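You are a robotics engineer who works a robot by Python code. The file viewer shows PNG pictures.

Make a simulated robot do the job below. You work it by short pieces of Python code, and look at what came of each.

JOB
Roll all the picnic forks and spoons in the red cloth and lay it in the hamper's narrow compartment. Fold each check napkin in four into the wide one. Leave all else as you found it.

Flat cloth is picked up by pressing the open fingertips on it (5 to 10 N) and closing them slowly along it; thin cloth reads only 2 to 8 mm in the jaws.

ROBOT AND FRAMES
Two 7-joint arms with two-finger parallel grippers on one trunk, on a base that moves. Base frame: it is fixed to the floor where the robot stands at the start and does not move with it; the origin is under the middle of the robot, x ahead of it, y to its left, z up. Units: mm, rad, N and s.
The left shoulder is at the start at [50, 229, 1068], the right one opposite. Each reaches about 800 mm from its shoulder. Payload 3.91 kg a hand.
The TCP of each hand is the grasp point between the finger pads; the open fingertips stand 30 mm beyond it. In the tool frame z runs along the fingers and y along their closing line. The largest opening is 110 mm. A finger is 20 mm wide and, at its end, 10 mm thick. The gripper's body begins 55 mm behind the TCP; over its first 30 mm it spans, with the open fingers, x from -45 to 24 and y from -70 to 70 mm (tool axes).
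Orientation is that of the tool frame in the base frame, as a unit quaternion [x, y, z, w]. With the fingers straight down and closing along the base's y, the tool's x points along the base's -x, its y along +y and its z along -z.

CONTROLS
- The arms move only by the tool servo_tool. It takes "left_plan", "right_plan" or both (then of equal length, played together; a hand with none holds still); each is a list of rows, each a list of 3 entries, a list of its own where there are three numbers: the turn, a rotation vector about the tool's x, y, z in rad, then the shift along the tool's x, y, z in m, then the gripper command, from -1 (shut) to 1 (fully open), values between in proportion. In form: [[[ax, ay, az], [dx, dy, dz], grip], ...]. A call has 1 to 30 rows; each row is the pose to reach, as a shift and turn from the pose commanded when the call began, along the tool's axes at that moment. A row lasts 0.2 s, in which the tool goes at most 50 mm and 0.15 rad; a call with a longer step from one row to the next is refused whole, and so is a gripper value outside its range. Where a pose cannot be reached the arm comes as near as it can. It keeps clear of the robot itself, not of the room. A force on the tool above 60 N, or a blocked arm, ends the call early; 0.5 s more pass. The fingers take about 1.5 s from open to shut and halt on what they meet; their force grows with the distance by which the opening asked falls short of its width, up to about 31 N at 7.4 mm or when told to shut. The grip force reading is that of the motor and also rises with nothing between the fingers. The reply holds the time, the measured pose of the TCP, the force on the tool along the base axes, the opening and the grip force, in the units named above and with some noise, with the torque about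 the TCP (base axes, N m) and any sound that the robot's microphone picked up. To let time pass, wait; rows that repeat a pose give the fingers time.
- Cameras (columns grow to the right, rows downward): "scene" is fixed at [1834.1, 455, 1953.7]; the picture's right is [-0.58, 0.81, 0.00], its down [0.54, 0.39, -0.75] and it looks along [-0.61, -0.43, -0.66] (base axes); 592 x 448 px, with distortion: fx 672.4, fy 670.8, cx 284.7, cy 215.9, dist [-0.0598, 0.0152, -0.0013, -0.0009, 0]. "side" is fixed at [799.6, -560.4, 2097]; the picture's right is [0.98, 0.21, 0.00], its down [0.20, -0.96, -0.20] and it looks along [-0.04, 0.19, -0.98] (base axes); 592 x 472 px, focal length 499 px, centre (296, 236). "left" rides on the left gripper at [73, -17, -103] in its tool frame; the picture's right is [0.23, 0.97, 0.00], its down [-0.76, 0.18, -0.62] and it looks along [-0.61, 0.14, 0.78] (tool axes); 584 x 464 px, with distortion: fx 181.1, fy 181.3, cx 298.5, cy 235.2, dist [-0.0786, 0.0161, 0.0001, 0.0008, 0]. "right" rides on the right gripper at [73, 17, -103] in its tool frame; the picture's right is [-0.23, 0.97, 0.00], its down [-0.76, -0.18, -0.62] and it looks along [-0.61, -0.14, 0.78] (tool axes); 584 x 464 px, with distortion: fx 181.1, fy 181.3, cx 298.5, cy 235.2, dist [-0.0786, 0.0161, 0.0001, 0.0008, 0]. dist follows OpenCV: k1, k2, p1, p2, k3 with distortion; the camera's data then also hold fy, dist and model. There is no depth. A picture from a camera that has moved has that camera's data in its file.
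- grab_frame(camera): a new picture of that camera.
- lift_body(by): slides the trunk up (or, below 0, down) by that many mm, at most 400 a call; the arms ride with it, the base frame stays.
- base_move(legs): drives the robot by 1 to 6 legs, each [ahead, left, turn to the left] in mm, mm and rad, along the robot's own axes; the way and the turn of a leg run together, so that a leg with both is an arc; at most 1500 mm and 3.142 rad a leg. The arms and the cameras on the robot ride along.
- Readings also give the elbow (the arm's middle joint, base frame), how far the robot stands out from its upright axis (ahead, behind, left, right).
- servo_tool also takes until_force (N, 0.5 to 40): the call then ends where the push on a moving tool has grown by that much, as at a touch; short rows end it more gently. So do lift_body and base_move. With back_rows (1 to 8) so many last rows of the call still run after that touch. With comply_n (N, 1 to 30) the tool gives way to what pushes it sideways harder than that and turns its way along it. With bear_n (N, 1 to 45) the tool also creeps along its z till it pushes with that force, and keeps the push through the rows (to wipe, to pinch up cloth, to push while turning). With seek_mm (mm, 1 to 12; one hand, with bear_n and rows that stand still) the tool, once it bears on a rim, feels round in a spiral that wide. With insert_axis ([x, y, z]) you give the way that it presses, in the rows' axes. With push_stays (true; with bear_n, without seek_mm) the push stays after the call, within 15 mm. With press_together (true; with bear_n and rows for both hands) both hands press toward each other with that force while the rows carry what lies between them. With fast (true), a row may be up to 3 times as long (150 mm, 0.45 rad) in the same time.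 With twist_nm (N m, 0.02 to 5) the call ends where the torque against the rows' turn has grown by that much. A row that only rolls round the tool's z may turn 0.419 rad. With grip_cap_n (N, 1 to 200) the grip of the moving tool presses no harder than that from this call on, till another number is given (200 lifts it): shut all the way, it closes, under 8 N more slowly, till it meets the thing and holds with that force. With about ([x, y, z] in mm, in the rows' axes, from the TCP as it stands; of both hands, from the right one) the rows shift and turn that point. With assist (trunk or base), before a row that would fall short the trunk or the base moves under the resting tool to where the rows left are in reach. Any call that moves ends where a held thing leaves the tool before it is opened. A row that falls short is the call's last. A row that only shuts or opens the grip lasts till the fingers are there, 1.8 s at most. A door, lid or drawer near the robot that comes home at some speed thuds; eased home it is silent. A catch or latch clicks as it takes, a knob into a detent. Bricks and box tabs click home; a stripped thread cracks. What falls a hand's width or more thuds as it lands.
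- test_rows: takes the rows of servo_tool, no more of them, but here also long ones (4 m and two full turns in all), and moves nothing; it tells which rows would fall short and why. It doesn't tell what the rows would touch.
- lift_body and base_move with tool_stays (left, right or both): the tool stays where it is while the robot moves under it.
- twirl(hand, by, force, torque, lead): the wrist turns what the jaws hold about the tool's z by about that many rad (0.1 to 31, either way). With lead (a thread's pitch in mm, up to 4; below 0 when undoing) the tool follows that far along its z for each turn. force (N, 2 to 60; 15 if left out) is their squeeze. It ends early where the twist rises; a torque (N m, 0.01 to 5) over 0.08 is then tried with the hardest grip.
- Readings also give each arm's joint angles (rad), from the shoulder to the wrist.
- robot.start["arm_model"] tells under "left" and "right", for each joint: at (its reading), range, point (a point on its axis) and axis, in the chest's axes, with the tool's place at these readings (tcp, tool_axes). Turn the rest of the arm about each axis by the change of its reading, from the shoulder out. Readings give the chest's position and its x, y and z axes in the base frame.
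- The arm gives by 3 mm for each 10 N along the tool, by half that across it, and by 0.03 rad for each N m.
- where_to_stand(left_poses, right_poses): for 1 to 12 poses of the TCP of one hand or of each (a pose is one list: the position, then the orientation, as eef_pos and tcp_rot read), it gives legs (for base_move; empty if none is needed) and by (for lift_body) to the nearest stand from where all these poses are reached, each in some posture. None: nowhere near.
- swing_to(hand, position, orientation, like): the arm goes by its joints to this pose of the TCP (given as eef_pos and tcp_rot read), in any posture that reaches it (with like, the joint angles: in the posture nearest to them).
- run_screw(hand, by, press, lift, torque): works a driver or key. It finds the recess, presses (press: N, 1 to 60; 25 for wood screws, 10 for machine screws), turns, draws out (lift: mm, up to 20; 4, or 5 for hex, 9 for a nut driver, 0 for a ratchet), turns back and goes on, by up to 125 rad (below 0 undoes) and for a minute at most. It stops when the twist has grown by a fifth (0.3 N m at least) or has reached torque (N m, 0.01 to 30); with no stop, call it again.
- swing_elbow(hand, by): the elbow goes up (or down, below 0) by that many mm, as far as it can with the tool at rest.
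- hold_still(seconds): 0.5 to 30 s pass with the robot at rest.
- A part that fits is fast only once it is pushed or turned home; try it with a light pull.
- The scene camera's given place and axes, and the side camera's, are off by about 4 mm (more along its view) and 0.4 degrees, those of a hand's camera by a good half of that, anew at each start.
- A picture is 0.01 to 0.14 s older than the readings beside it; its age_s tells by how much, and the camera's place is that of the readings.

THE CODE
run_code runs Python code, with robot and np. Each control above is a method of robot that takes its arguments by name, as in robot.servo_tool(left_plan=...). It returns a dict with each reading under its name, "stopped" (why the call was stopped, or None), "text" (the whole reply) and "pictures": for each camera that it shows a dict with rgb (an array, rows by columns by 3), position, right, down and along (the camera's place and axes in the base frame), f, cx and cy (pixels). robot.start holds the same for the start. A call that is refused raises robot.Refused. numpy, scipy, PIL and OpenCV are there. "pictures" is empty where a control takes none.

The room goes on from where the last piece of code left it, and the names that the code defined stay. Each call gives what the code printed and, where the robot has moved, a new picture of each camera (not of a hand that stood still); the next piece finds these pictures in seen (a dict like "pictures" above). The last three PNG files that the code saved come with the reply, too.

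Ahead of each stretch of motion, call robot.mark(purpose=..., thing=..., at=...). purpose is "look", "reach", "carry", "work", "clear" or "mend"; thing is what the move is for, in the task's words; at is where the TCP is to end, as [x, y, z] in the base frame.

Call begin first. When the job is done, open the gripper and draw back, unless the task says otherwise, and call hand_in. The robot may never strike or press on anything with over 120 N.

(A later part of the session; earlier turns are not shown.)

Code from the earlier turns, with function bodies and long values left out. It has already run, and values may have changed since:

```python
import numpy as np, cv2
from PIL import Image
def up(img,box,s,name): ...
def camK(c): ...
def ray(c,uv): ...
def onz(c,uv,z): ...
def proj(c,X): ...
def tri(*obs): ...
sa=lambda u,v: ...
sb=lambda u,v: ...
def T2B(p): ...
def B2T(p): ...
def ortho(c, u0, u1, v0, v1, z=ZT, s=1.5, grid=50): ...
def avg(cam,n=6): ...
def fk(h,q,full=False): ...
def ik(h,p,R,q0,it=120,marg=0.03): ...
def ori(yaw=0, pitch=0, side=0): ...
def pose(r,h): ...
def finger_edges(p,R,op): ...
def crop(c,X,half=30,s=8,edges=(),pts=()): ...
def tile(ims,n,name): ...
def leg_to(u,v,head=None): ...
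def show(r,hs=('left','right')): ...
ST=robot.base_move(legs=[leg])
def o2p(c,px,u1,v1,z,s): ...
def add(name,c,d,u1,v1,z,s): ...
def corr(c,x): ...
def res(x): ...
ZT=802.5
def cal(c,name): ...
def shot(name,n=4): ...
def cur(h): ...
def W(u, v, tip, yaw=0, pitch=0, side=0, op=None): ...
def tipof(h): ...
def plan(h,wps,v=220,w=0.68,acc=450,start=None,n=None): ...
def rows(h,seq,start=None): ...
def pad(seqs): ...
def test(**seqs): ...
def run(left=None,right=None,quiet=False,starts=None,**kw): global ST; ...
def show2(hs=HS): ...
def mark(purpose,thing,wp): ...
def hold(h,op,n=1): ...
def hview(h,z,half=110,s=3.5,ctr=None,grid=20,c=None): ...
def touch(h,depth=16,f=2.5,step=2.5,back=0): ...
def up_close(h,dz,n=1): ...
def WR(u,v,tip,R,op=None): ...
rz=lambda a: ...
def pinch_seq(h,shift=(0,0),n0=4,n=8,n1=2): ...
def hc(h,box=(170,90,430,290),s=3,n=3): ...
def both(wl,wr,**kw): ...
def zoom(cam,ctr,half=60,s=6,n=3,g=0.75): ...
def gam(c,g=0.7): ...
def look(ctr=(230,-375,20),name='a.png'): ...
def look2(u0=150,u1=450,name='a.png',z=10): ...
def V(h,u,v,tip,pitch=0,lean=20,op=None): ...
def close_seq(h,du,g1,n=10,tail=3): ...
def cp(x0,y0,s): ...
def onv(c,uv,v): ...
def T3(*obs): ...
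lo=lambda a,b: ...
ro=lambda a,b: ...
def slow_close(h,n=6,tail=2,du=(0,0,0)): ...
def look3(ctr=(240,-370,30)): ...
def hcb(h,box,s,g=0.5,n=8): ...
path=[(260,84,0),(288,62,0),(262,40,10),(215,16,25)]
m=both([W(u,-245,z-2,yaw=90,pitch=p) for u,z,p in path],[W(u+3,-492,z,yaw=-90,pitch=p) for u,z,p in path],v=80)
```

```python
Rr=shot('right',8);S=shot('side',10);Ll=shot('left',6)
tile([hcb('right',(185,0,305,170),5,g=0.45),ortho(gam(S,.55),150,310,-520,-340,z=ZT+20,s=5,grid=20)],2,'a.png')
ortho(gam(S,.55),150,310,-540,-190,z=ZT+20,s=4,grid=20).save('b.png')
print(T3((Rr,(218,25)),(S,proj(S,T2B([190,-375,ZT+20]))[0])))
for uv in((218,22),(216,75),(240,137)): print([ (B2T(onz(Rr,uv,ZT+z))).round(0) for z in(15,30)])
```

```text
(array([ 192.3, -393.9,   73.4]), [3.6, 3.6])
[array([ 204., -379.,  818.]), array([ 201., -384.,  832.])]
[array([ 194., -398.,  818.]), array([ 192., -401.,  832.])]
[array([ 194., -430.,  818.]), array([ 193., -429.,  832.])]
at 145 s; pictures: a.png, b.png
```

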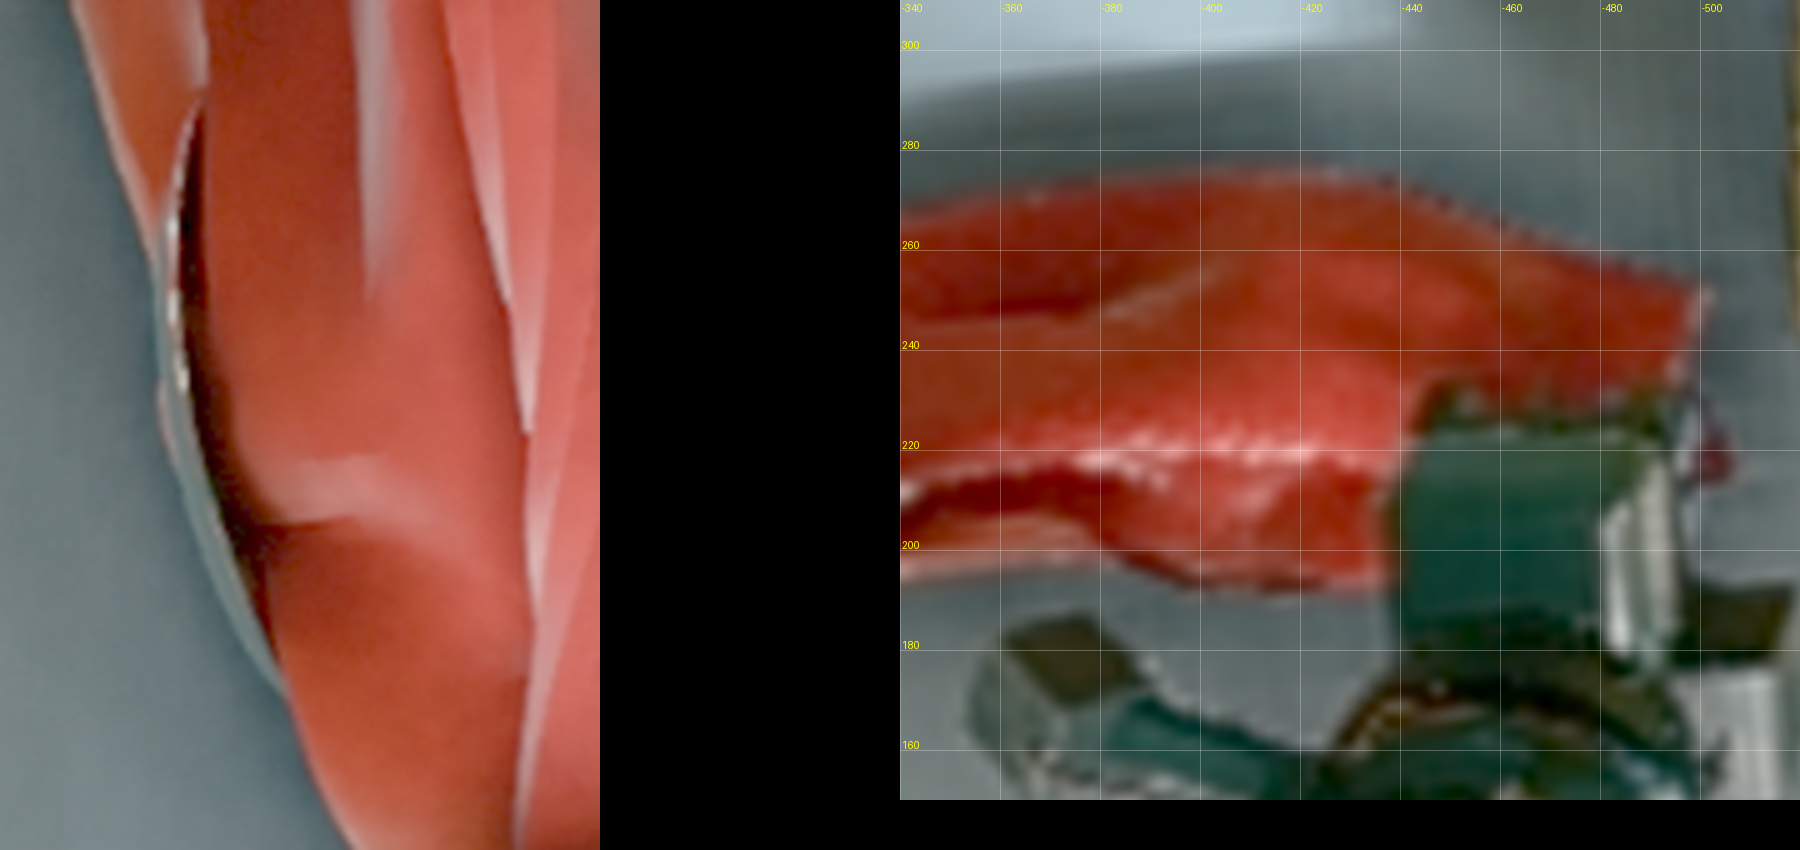

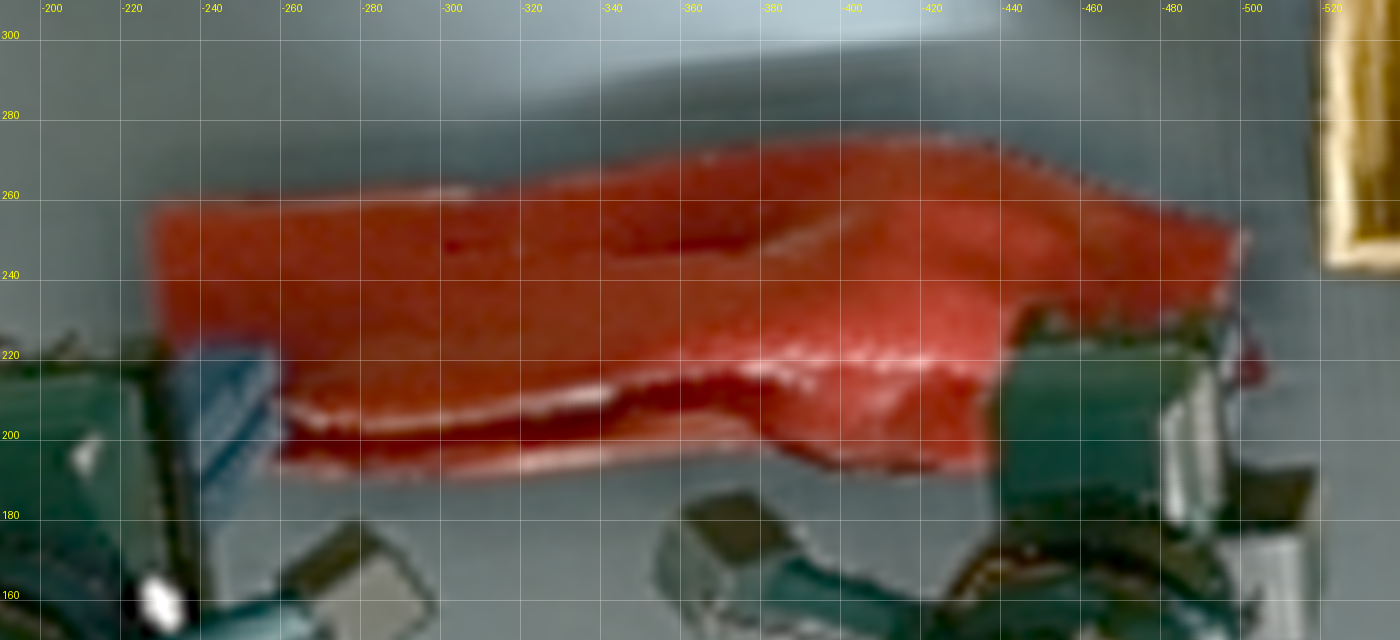

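```python
t=tipof('right');wr=W(t[0],t[1],t[2]+3,yaw=-90,pitch=54)
mark('look','picnic spoons',wr)
sr=plan('right',[wr]);test(right=sr);run(right=sr)
tile([hcb('right',(215,0,375,200),5,g=0.45)],1,'a.png')
```

```text
6 rows: every row is in reach
t 147.2 stopped: None ["right joints allow a turn about the tool's z of: [2.618, -4.014]"]
  right tip [ 218.2 -491.2   20. ] z [ 0.81 -0.   -0.59] y [ 0.59 -0.    0.81] F [ 1.3  0.4 -0.5] op 3.9 gf 16.6 q [ 1.6   0.61 -2.09  2.41 -2.83  1.59  0.45]
at 147 s; pictures: scene, right, side, a.png
```

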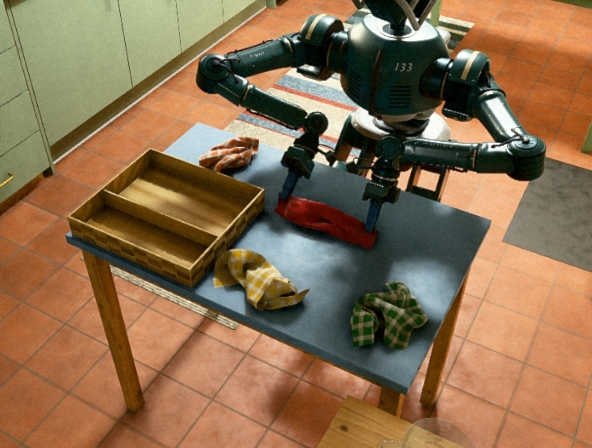

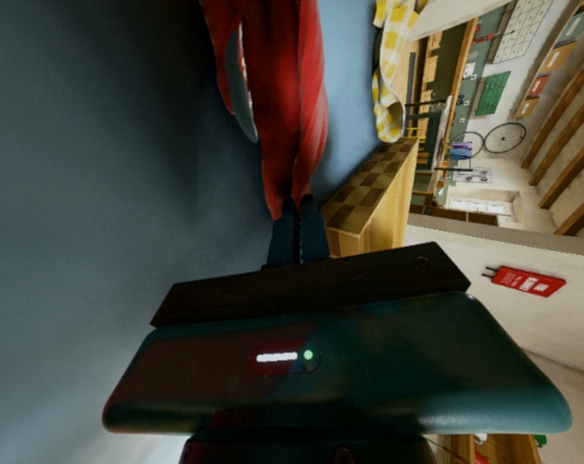

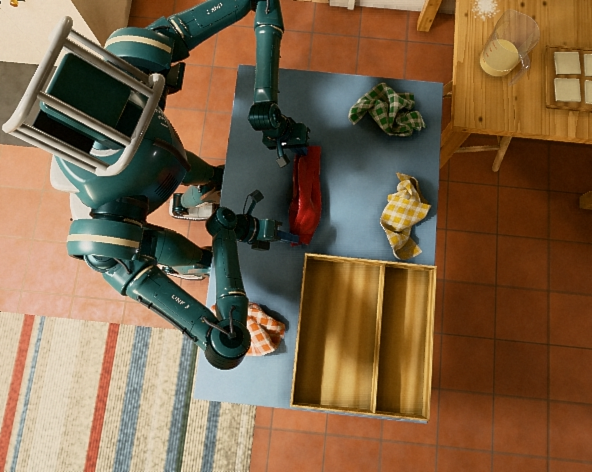

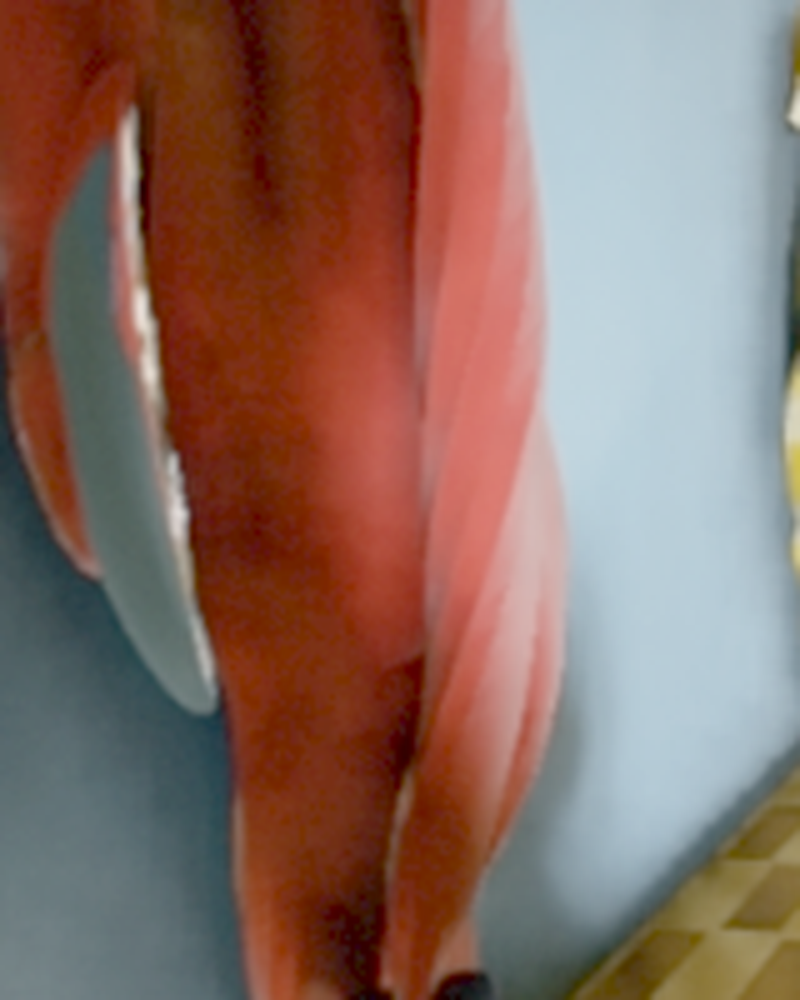

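```python
Rr2=shot('right',4)
print('tip',T3((Rr,(241,137)),(Rr2,(256,142))),'rim start',T3((Rr,(225,19)),(Rr2,(241,21))))
run(left=hold('left',16),quiet=True)
wl=V('left',228,-150,22,lean=55,op=30)
mark('mend','picnic spoons',wl)
sl=plan('left',[W(202,-238,58,yaw=90,pitch=20,op=18),V('left',215,-185,60,pitch=8,lean=25,op=24),wl],v=150)
test(left=sl);run(left=sl);print(ST['left_elbow'])
Ll=shot('left',8)
tile([hcb('left',(200,0,420,200),4,g=0.45),zoom('scene',(228,-240,15),40,10,n=8,g=0.55)],2,'a.png')
ortho(gam(Ll,.5),160,300,-340,-170,z=ZT+5,s=5,grid=20).save('b.png')
```

```text
tip (array([ 193.7, -431.6,   24.4]), [2.0, 2.0]) rim start (array([ 205.2, -383.6,   27.7]), [0.9, 0.9])
11 rows: every row is in reach
t 150.5 stopped: None ["left joints allow a turn about the tool's z of: [1.571, -4.887]"]
  left tip [ 227.4 -150.1   21.8] z [ 0.   -0.82 -0.57] y [-1. -0.  0.] F [ 0.  -0.5  1.3] op 29.4 gf 0.1 q [ 1.25  1.23 -1.52  1.67 -0.7   1.06 -1.51]
[427.0, 279.9, 1024.0]
at 158 s; pictures: scene, left, side, a.png, b.png
```

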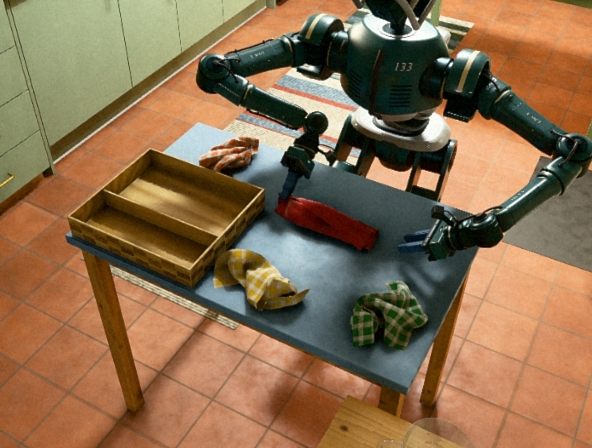

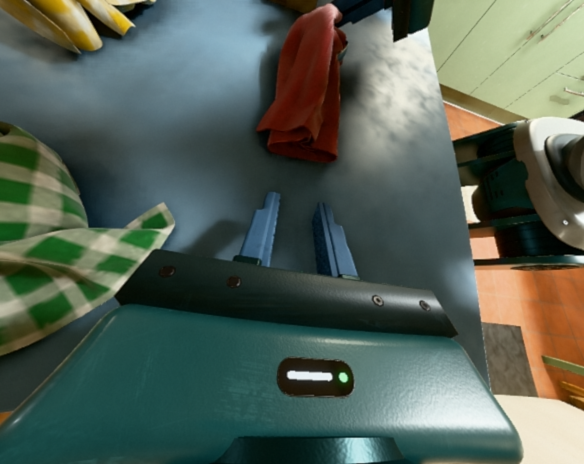

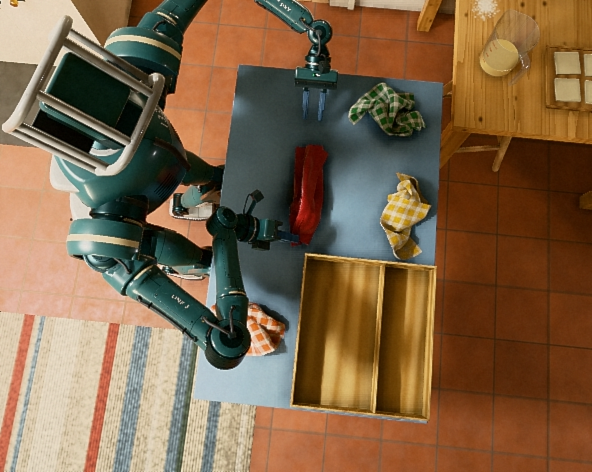

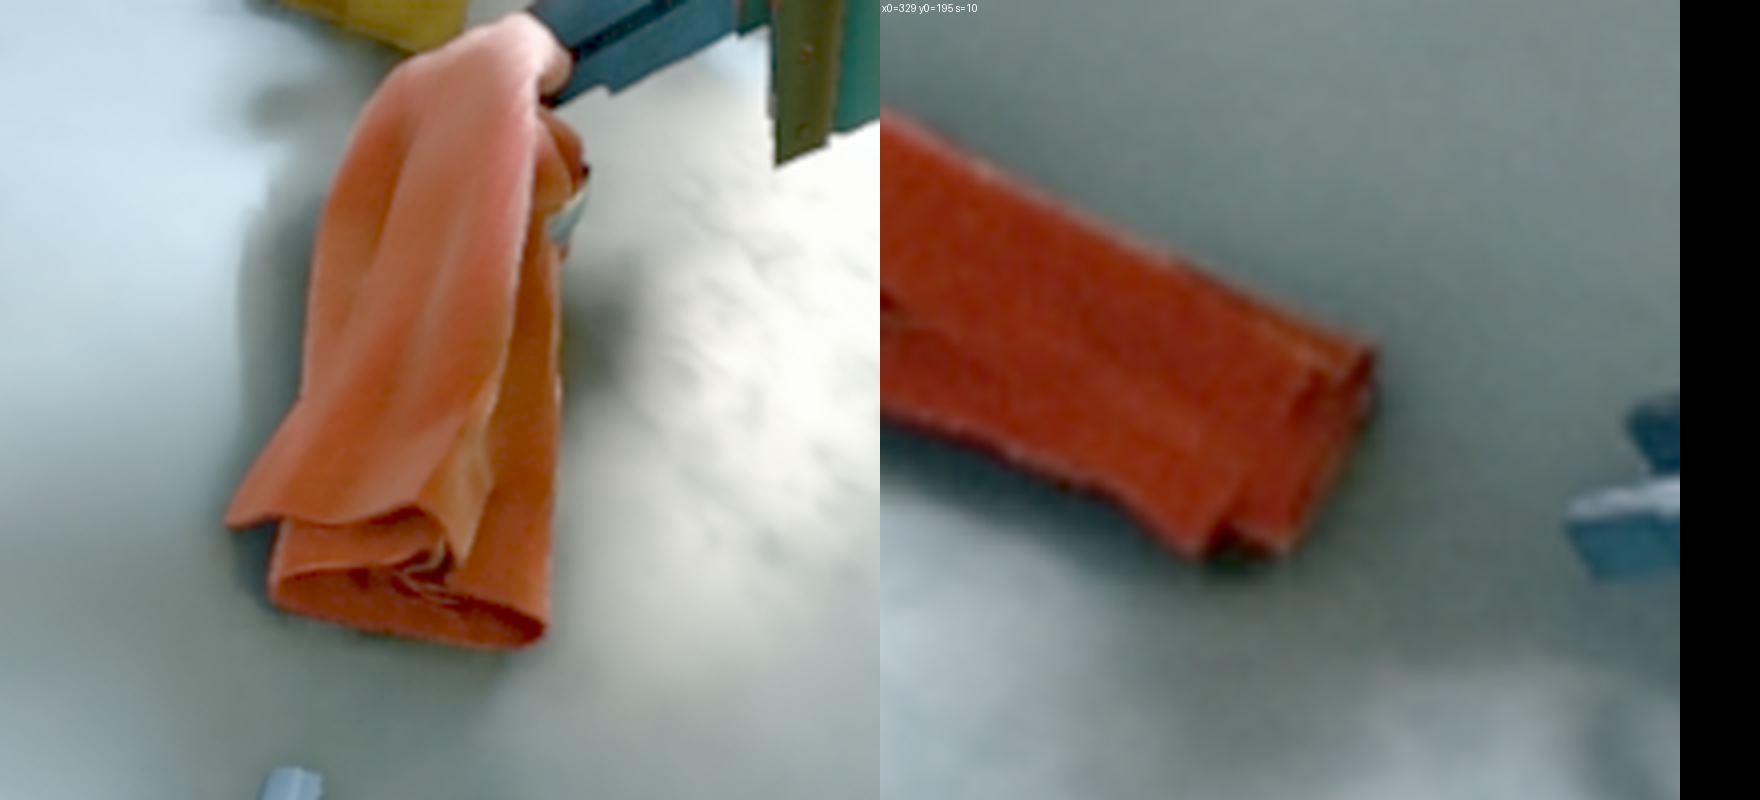

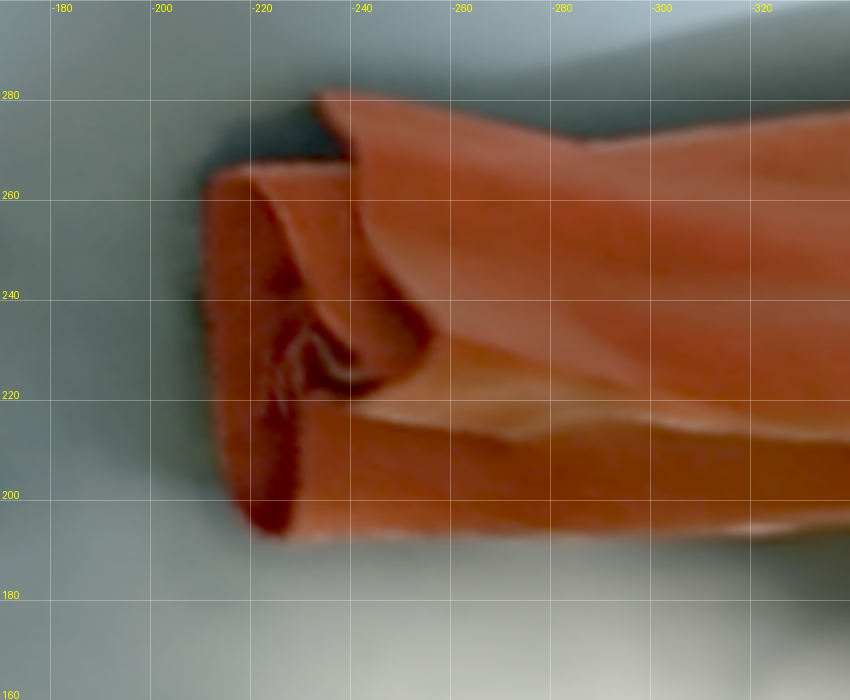

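```python
Ll=shot('left',24)
im=Ll['rgb'][112:172,258:348].astype(float)
g=im[...,1]*0.6+im[...,2]*0.4
a=Image.fromarray(np.clip(255*(im/160)**0.55,0,255).astype(np.uint8)).resize((90*10,60*10),Image.BICUBIC)
b=Image.fromarray(np.clip(255*(g/45)**0.7,0,255).astype(np.uint8)).convert('RGB').resize((90*10,60*10),Image.BICUBIC)
tile([a,b],1,'a.png')
S=shot('side',10);ortho(gam(S,.55),160,310,-540,-190,z=ZT+20,s=4,grid=20).save('b.png')
```

```text
at 174 s; pictures: a.png, b.png
```

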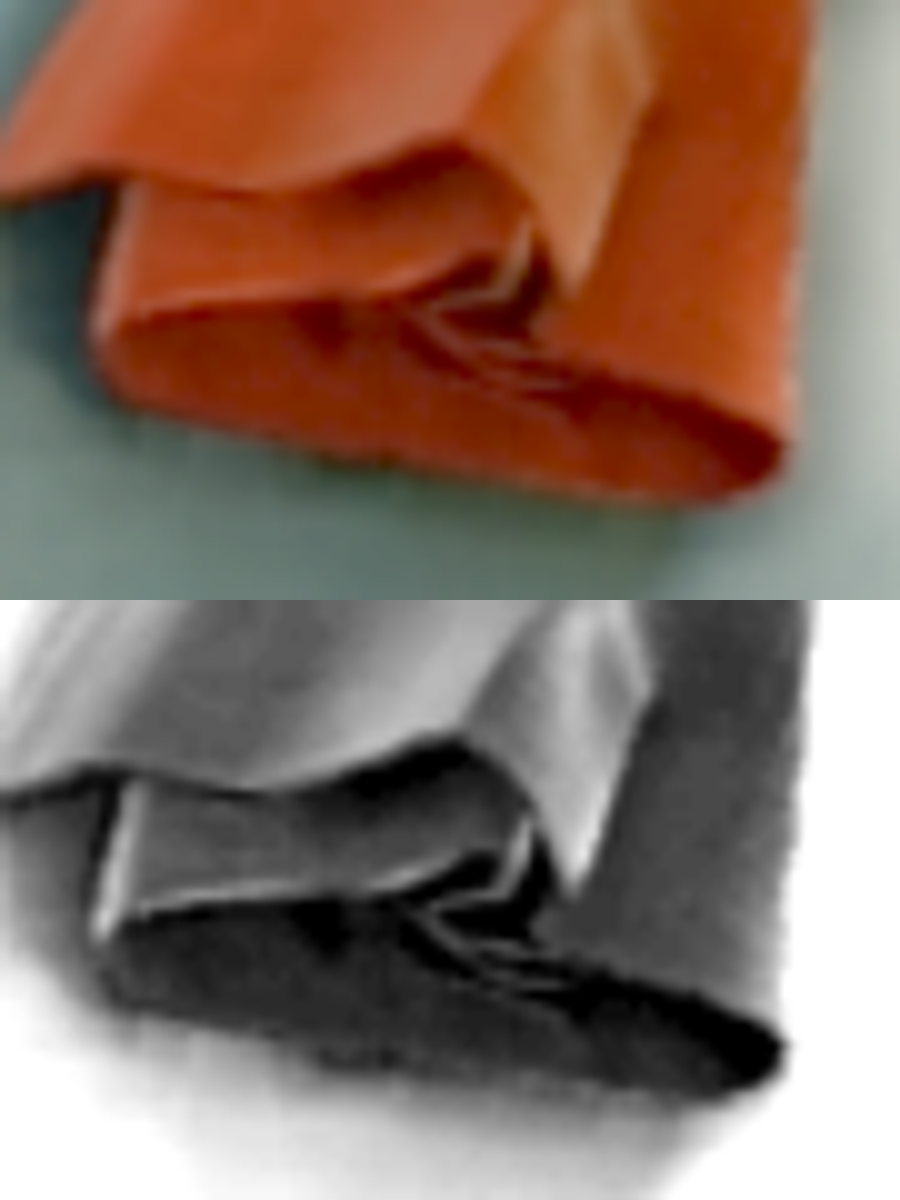

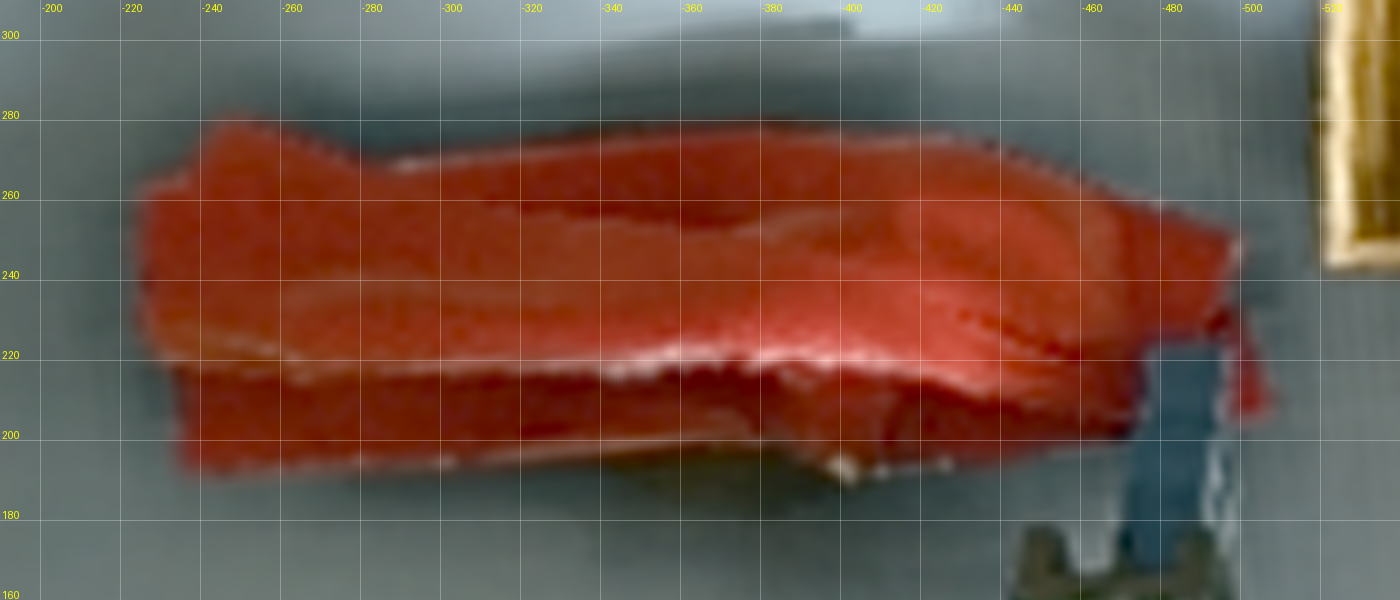

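```python
C=shot('scene',10)
z=cp(258,112,10)
for nm,px in dict(apex=(455,135),corner=(-10,190),valley=(270,195),zfold=(530,228),flapfar=(100,335),nearloop=(785,455),junction=(560,325),flaptop=(350,295)).items():
    print(nm,[onv(Ll,z(*px),v).round(0) for v in(-222,-228,-234,-240)])
pts=[T2B(onv(Ll,z(455,135),v)+[0,0,ZT]) for v in(-222,-228,-234,-240,-246)]+[T2B(onv(Ll,z(-10,190),v)+[0,0,ZT]) for v in(-228,-234,-240,-246)]
tile([crop(gam(C,.55),T2B([235,-240,ZT+15]),28,14,pts=pts),crop(gam(S,.55),T2B([235,-240,ZT+15]),28,14,pts=pts)],2,'a.png')
```

```text
apex [array([ 236., -222.,   36.]), array([ 235., -228.,   31.]), array([ 235., -234.,   26.]), array([ 235., -240.,   21.])]
corner [array([ 278., -222.,   17.]), array([ 279., -228.,   11.]), array([ 281., -234.,    5.]), array([ 282., -240.,   -1.])]
valley [array([ 251., -222.,   25.]), array([ 251., -228.,   19.]), array([ 252., -234.,   13.]), array([ 252., -240.,    7.])]
zfold [array([ 227., -222.,   28.]), array([ 226., -228.,   23.]), array([ 225., -234.,   17.]), array([ 225., -240.,   12.])]
flapfar [array([ 267., -222.,    1.]), array([ 268., -228.,   -5.]), array([ 268., -234.,  -12.]), array([ 269., -240.,  -19.])]
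nearloop [array([ 193., -222.,    8.]), array([ 191., -228.,    2.]), array([ 189., -234.,   -5.]), array([ 187., -240.,  -11.])]
junction [array([ 221., -222.,   18.]), array([ 220., -228.,   12.]), array([ 219., -234.,    6.]), array([ 218., -240.,   -0.])]
flaptop [array([ 242., -222.,   15.]), array([ 242., -228.,    9.]), array([ 242., -234.,    3.]), array([ 242., -240.,   -4.])]
at 181 s; pictures: a.png
```

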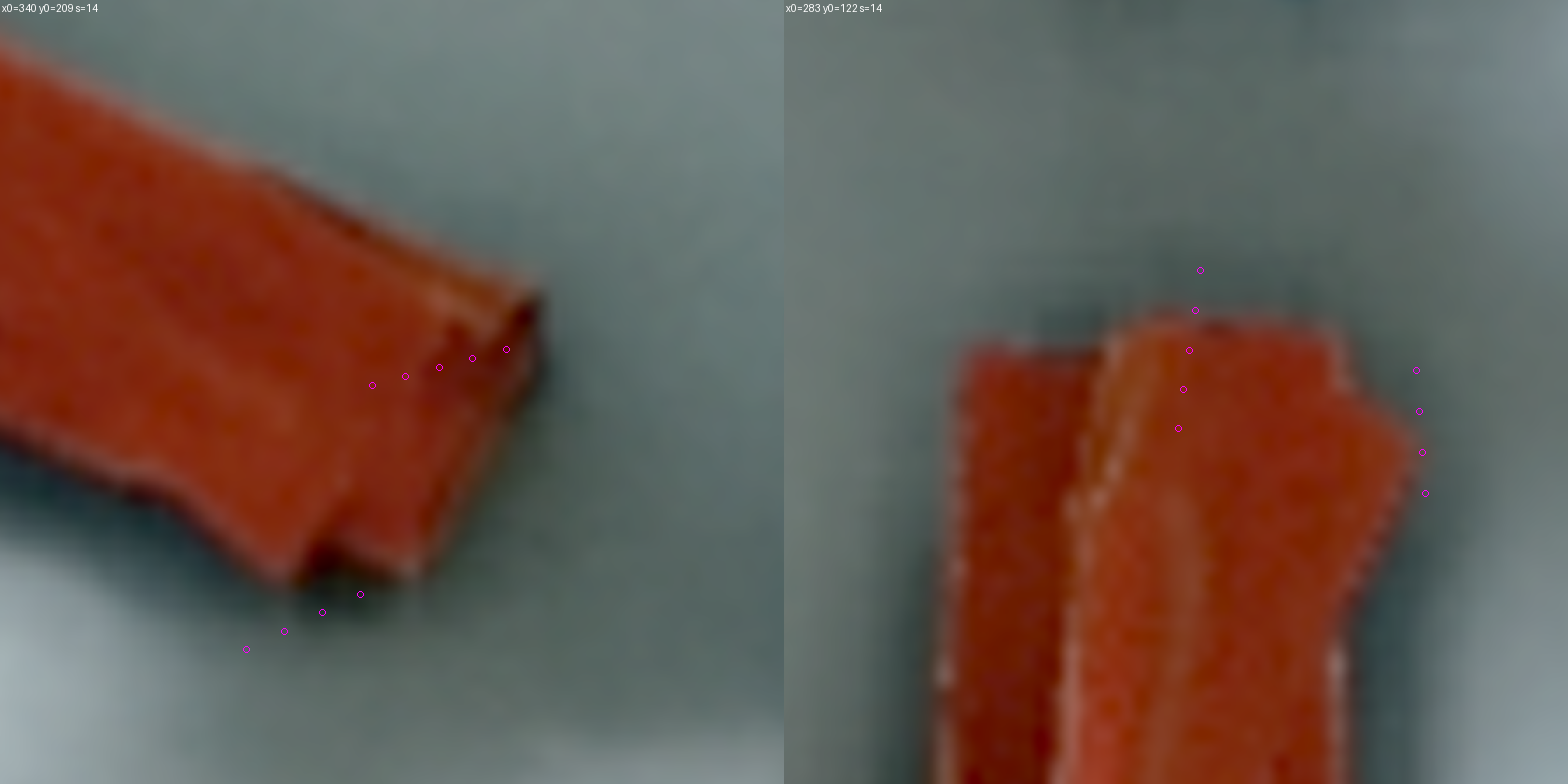

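```python
run(right=hold('right',15),quiet=True)
wr=V('right',232,-256,16,lean=25,op=50)
mark('mend','red cloth',wr)
sr=plan('right',[W(196,-491,42,yaw=-90,pitch=50,op=16),V('right',200,-440,95,pitch=25,lean=10,op=30),V('right',232,-290,85,lean=25,op=50),V('right',232,-266,42,lean=25,op=50)],v=170)
test(right=sr);run(right=sr)
Rr=shot('right',4)
tile([ortho(gam(Rr,.5),160,300,-340,-190,z=ZT+20,s=5,grid=20),hcb('left',(220,20,400,190),4,g=0.5,n=4)],2,'a.png')
```

```text
12 rows: every row is in reach
t 188.6 stopped: None ["right joints allow a turn about the tool's z of: [3.316, -2.618]"]
  right tip [ 231.8 -266.4   40.9] z [-0.    0.42 -0.91] y [ 1. -0. -0.] F [-0.2  0.   0.5] op 49.7 gf 0.2 q [ 1.54  0.2  -1.59  1.55 -1.49  1.12 -0.25]
at 189 s; pictures: scene, right, side, a.png
```

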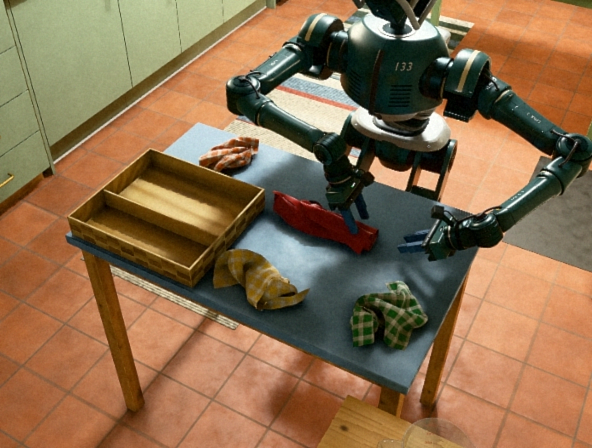

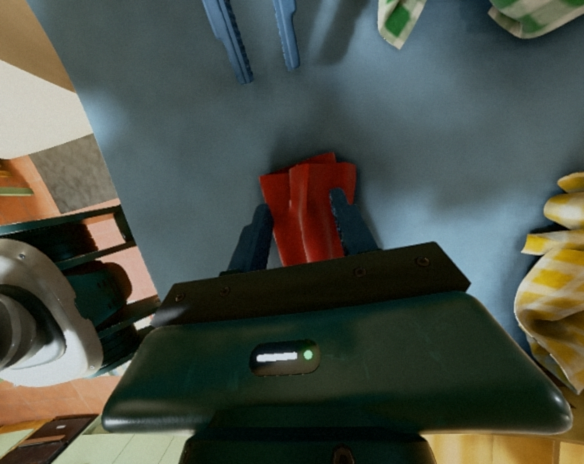

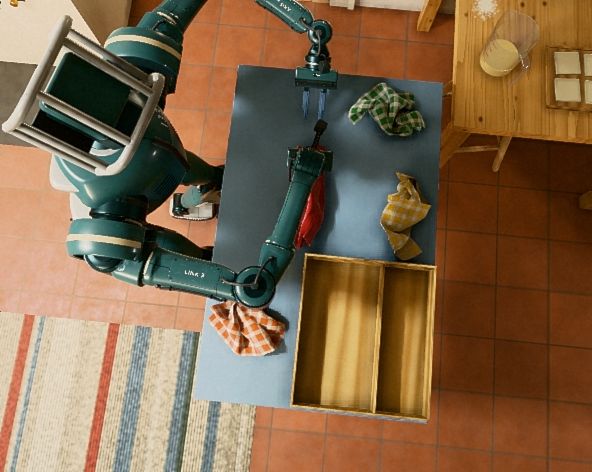

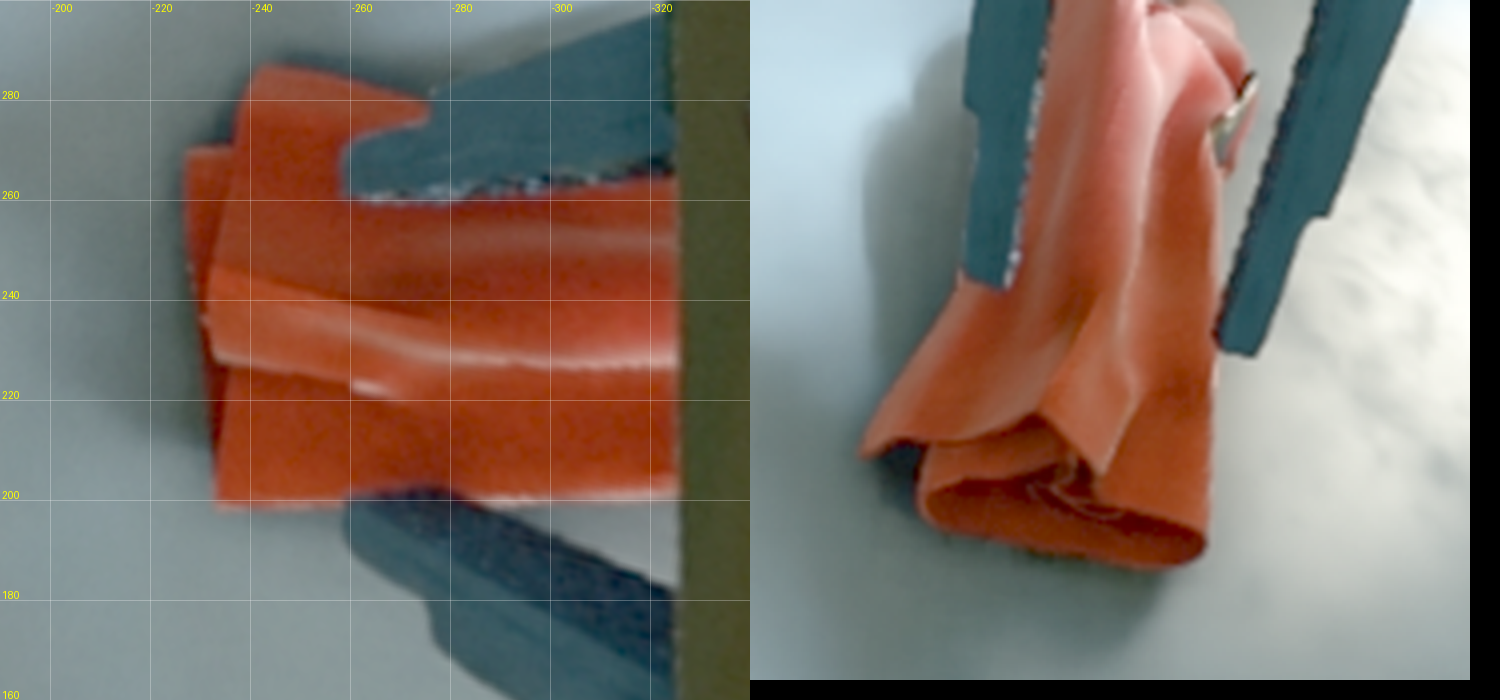

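```python
run(right=plan('right',[V('right',236,-251,15,lean=25,op=46)],v=25),until_force=2.5)
run(right=slow_close('right'))
t=tipof('right')
run(right=plan('right',[V('right',236,t[1]-6,38,lean=27),V('right',236,t[1]-22,55,lean=30)],v=50))
tile([hcb('left',(220,20,400,190),4.4,g=0.45,n=6),zoom('scene',(228,-290,25),47,8,n=5,g=0.55)],2,'a.png')
```

```text
t 190.6 stopped: None ["right joints allow a turn about the tool's z of: [3.316, -2.618]"]
  right tip [ 236.1 -251.5   15.3] z [-0.    0.42 -0.91] y [ 1.  0. -0.] F [-0.2 -0.1  0.7] op 45.8 gf 0.0 q [ 1.49  0.15 -1.62  1.48 -1.53  1.08 -0.27]
t 194.6 stopped: None ["right joints allow a turn about the tool's z of: [3.316, -2.618]"]
  right tip [ 236.2 -251.3   16.2] z [ 0.01  0.43 -0.9 ] y [ 1.   -0.    0.01] F [-0.1 -0.7  3.1] op 5.2 gf 18.4 q [ 1.5   0.16 -1.62  1.49 -1.53  1.08 -0.26]
t 196.0 stopped: None ["right joints allow a turn about the tool's z of: [3.316, -2.618]"]
  right tip [ 235.5 -272.9   54.2] z [-0.01  0.5  -0.86] y [ 1.    0.   -0.01] F [-0.5  0.5 -0.8] op 4.7 gf 16.6 q [ 1.53  0.28 -1.57  1.59 -1.45  1.06 -0.3 ]
at 196 s; pictures: scene, right, side, a.png
```

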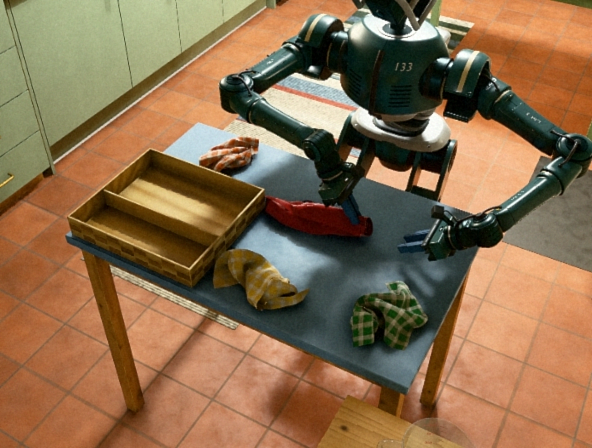

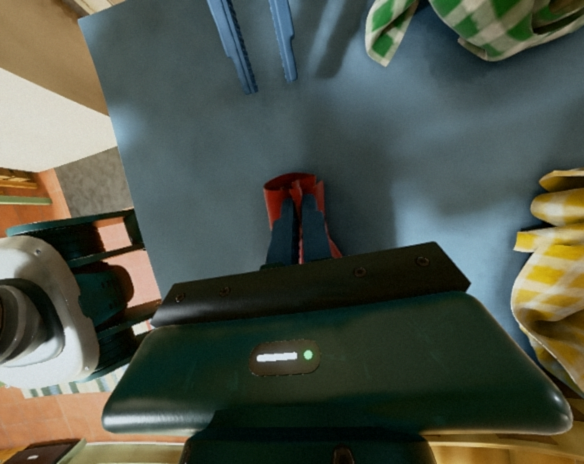

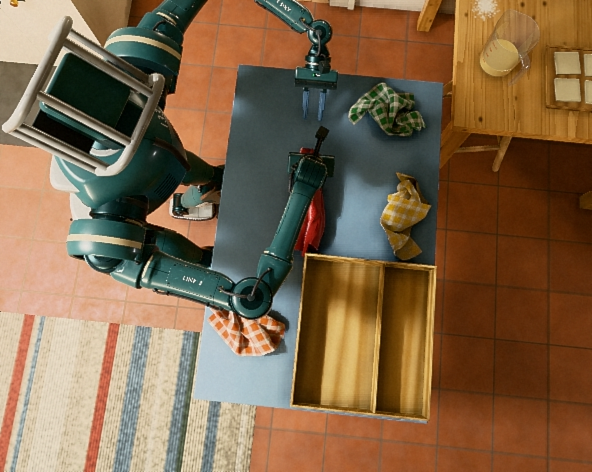

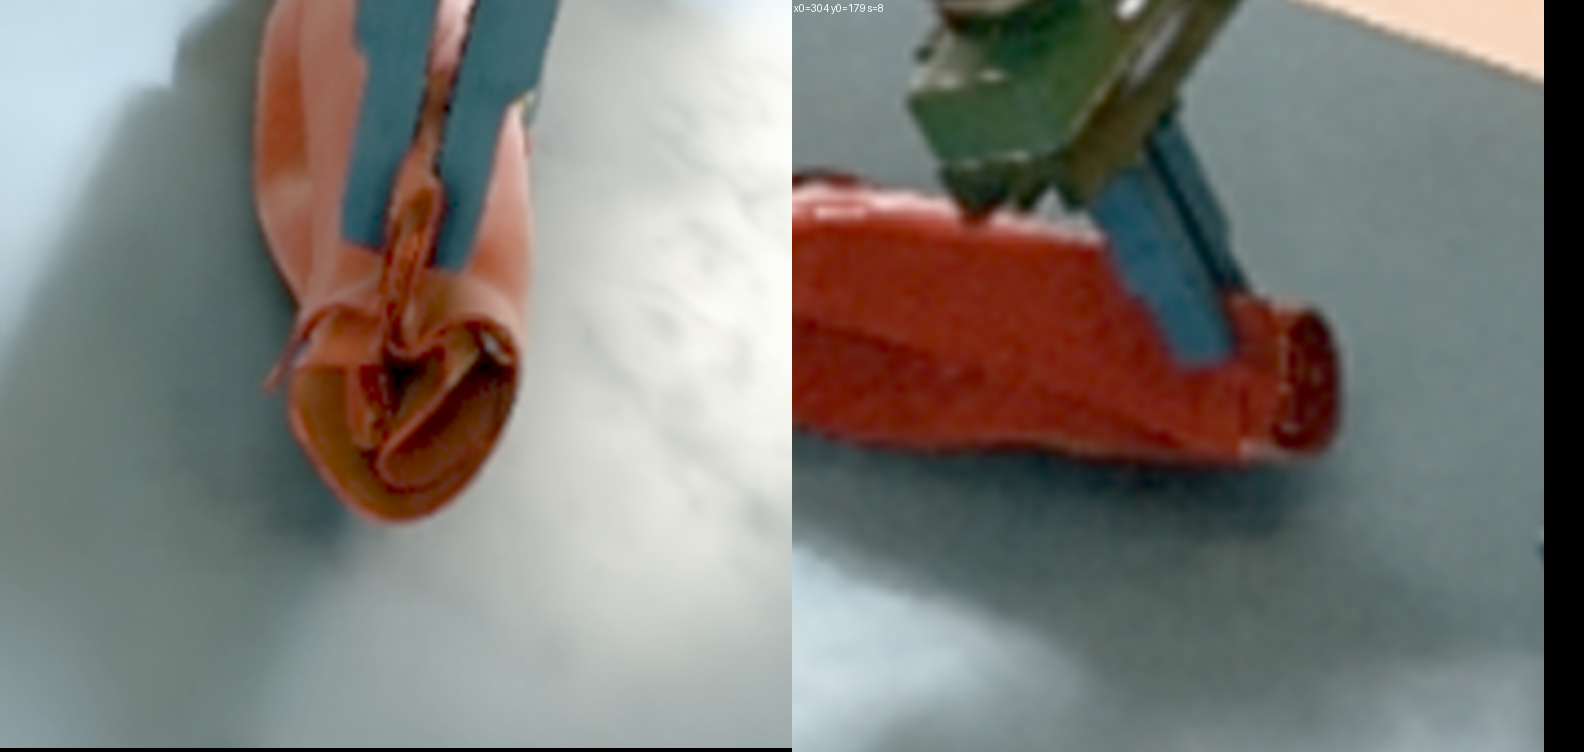

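```python
Ll=shot('left',16);Rr=shot('right',10);S=shot('side',8);C=shot('scene',8)
def big(c,box,s,g=0.5,mx=255):
    x0,y0,x1,y1=box;im=c['rgb'][y0:y1,x0:x1].astype(float)
    return Image.fromarray(np.clip(255*(im/mx)**g,0,255).astype(np.uint8)).resize(((x1-x0)*s,(y1-y0)*s),Image.BICUBIC)
tile([big(Ll,(275,75,350,145),10,0.55,170),big(Rr,(255,160,335,230),10,0.55,150)],2,'a.png')
ortho(gam(S,.55),160,310,-560,-190,z=ZT+20,s=4,grid=20).save('b.png')
```

```text
at 196 s; pictures: a.png, b.png
```

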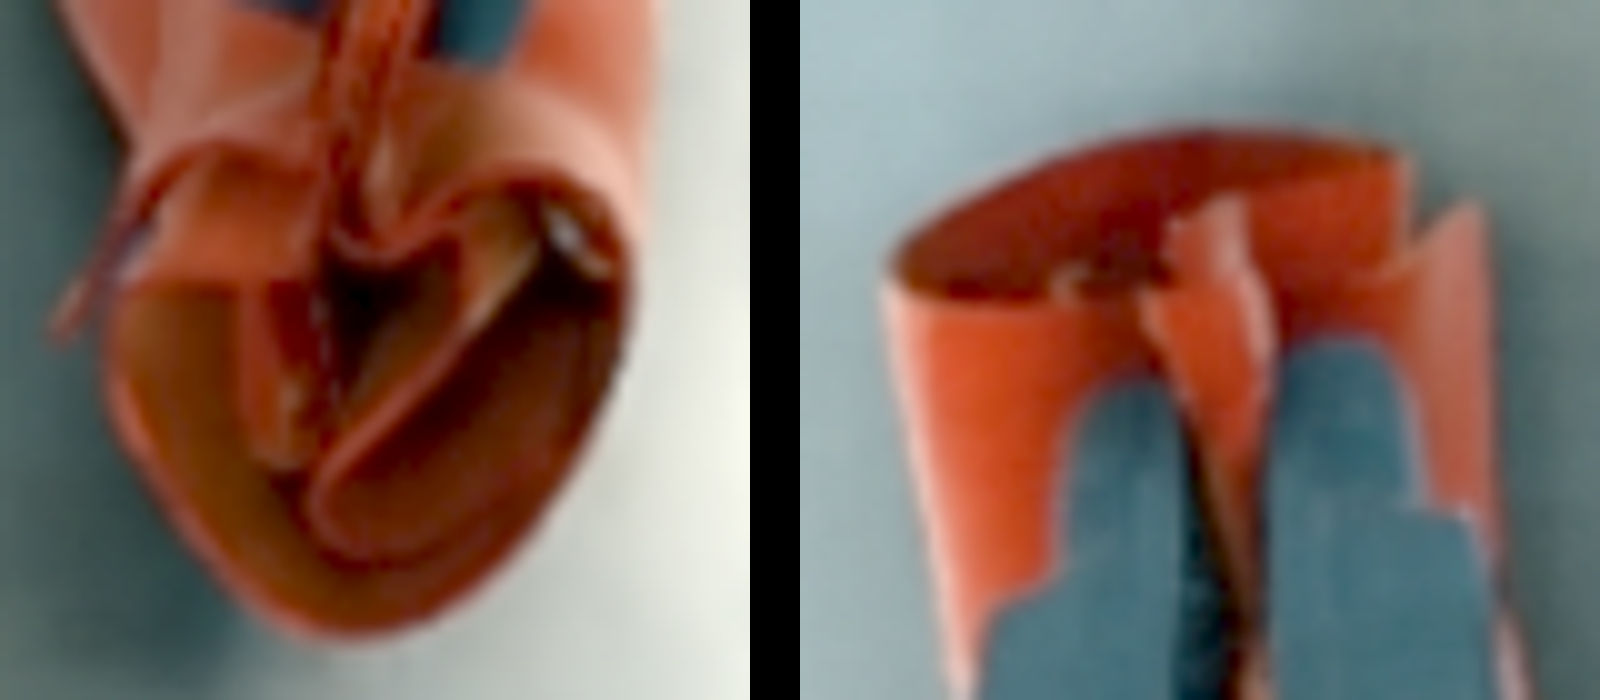

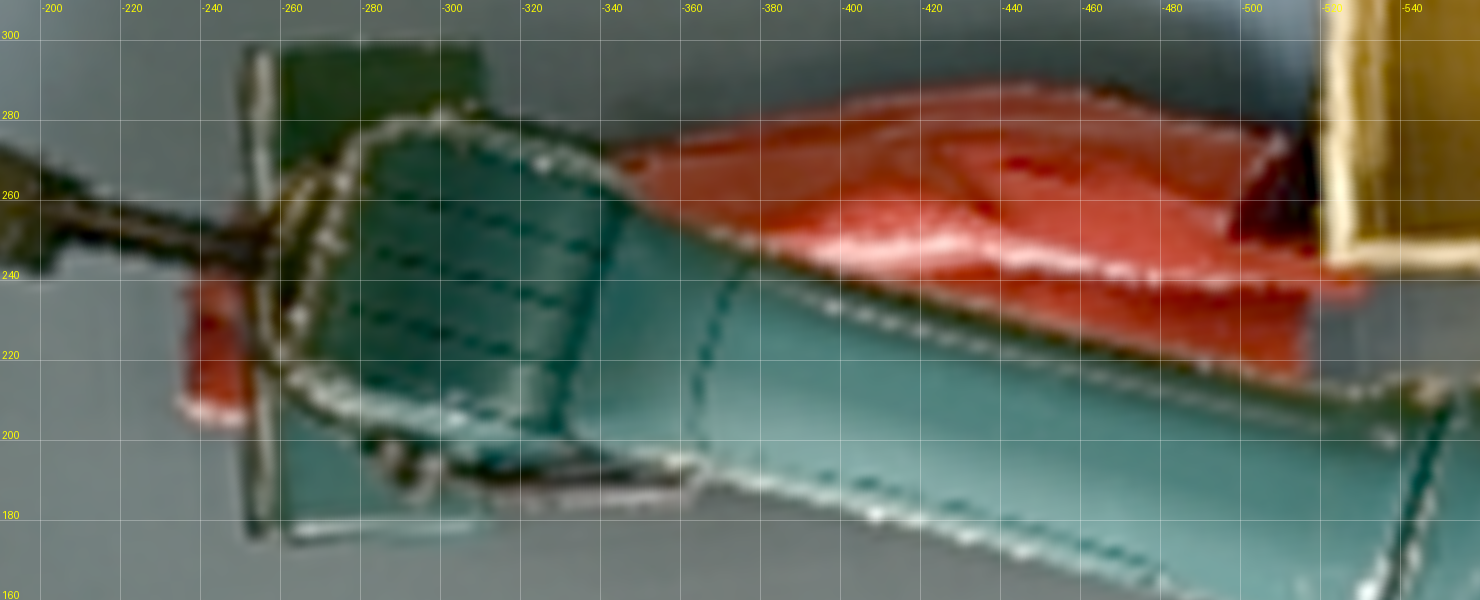

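```python
La=Ll
wl=V('left',216,-200,40,lean=72,op=20)
mark('mend','picnic spoons',wl)
sl=plan('left',[wl],v=80);test(left=sl);run(left=sl)
Lb=shot('left',12)
tile([big(Lb,(250,90,370,220),6,0.55,170),zoom('scene',(228,-250,35),48,8,n=5,g=0.55)],2,'a.png')
```

```text
4 rows: every row is in reach
t 197.2 stopped: None ["left joints allow a turn about the tool's z of: [1.396, -5.236]"]
  left tip [ 216.8 -200.    39.6] z [-0.   -0.95 -0.31] y [-1. -0.  0.] F [ 0.3 -0.1  1.5] op 19.8 gf 0.1 q [ 1.08  1.19 -1.44  1.7  -0.41  0.99 -1.72]
at 197 s; pictures: scene, left, side, a.png
```

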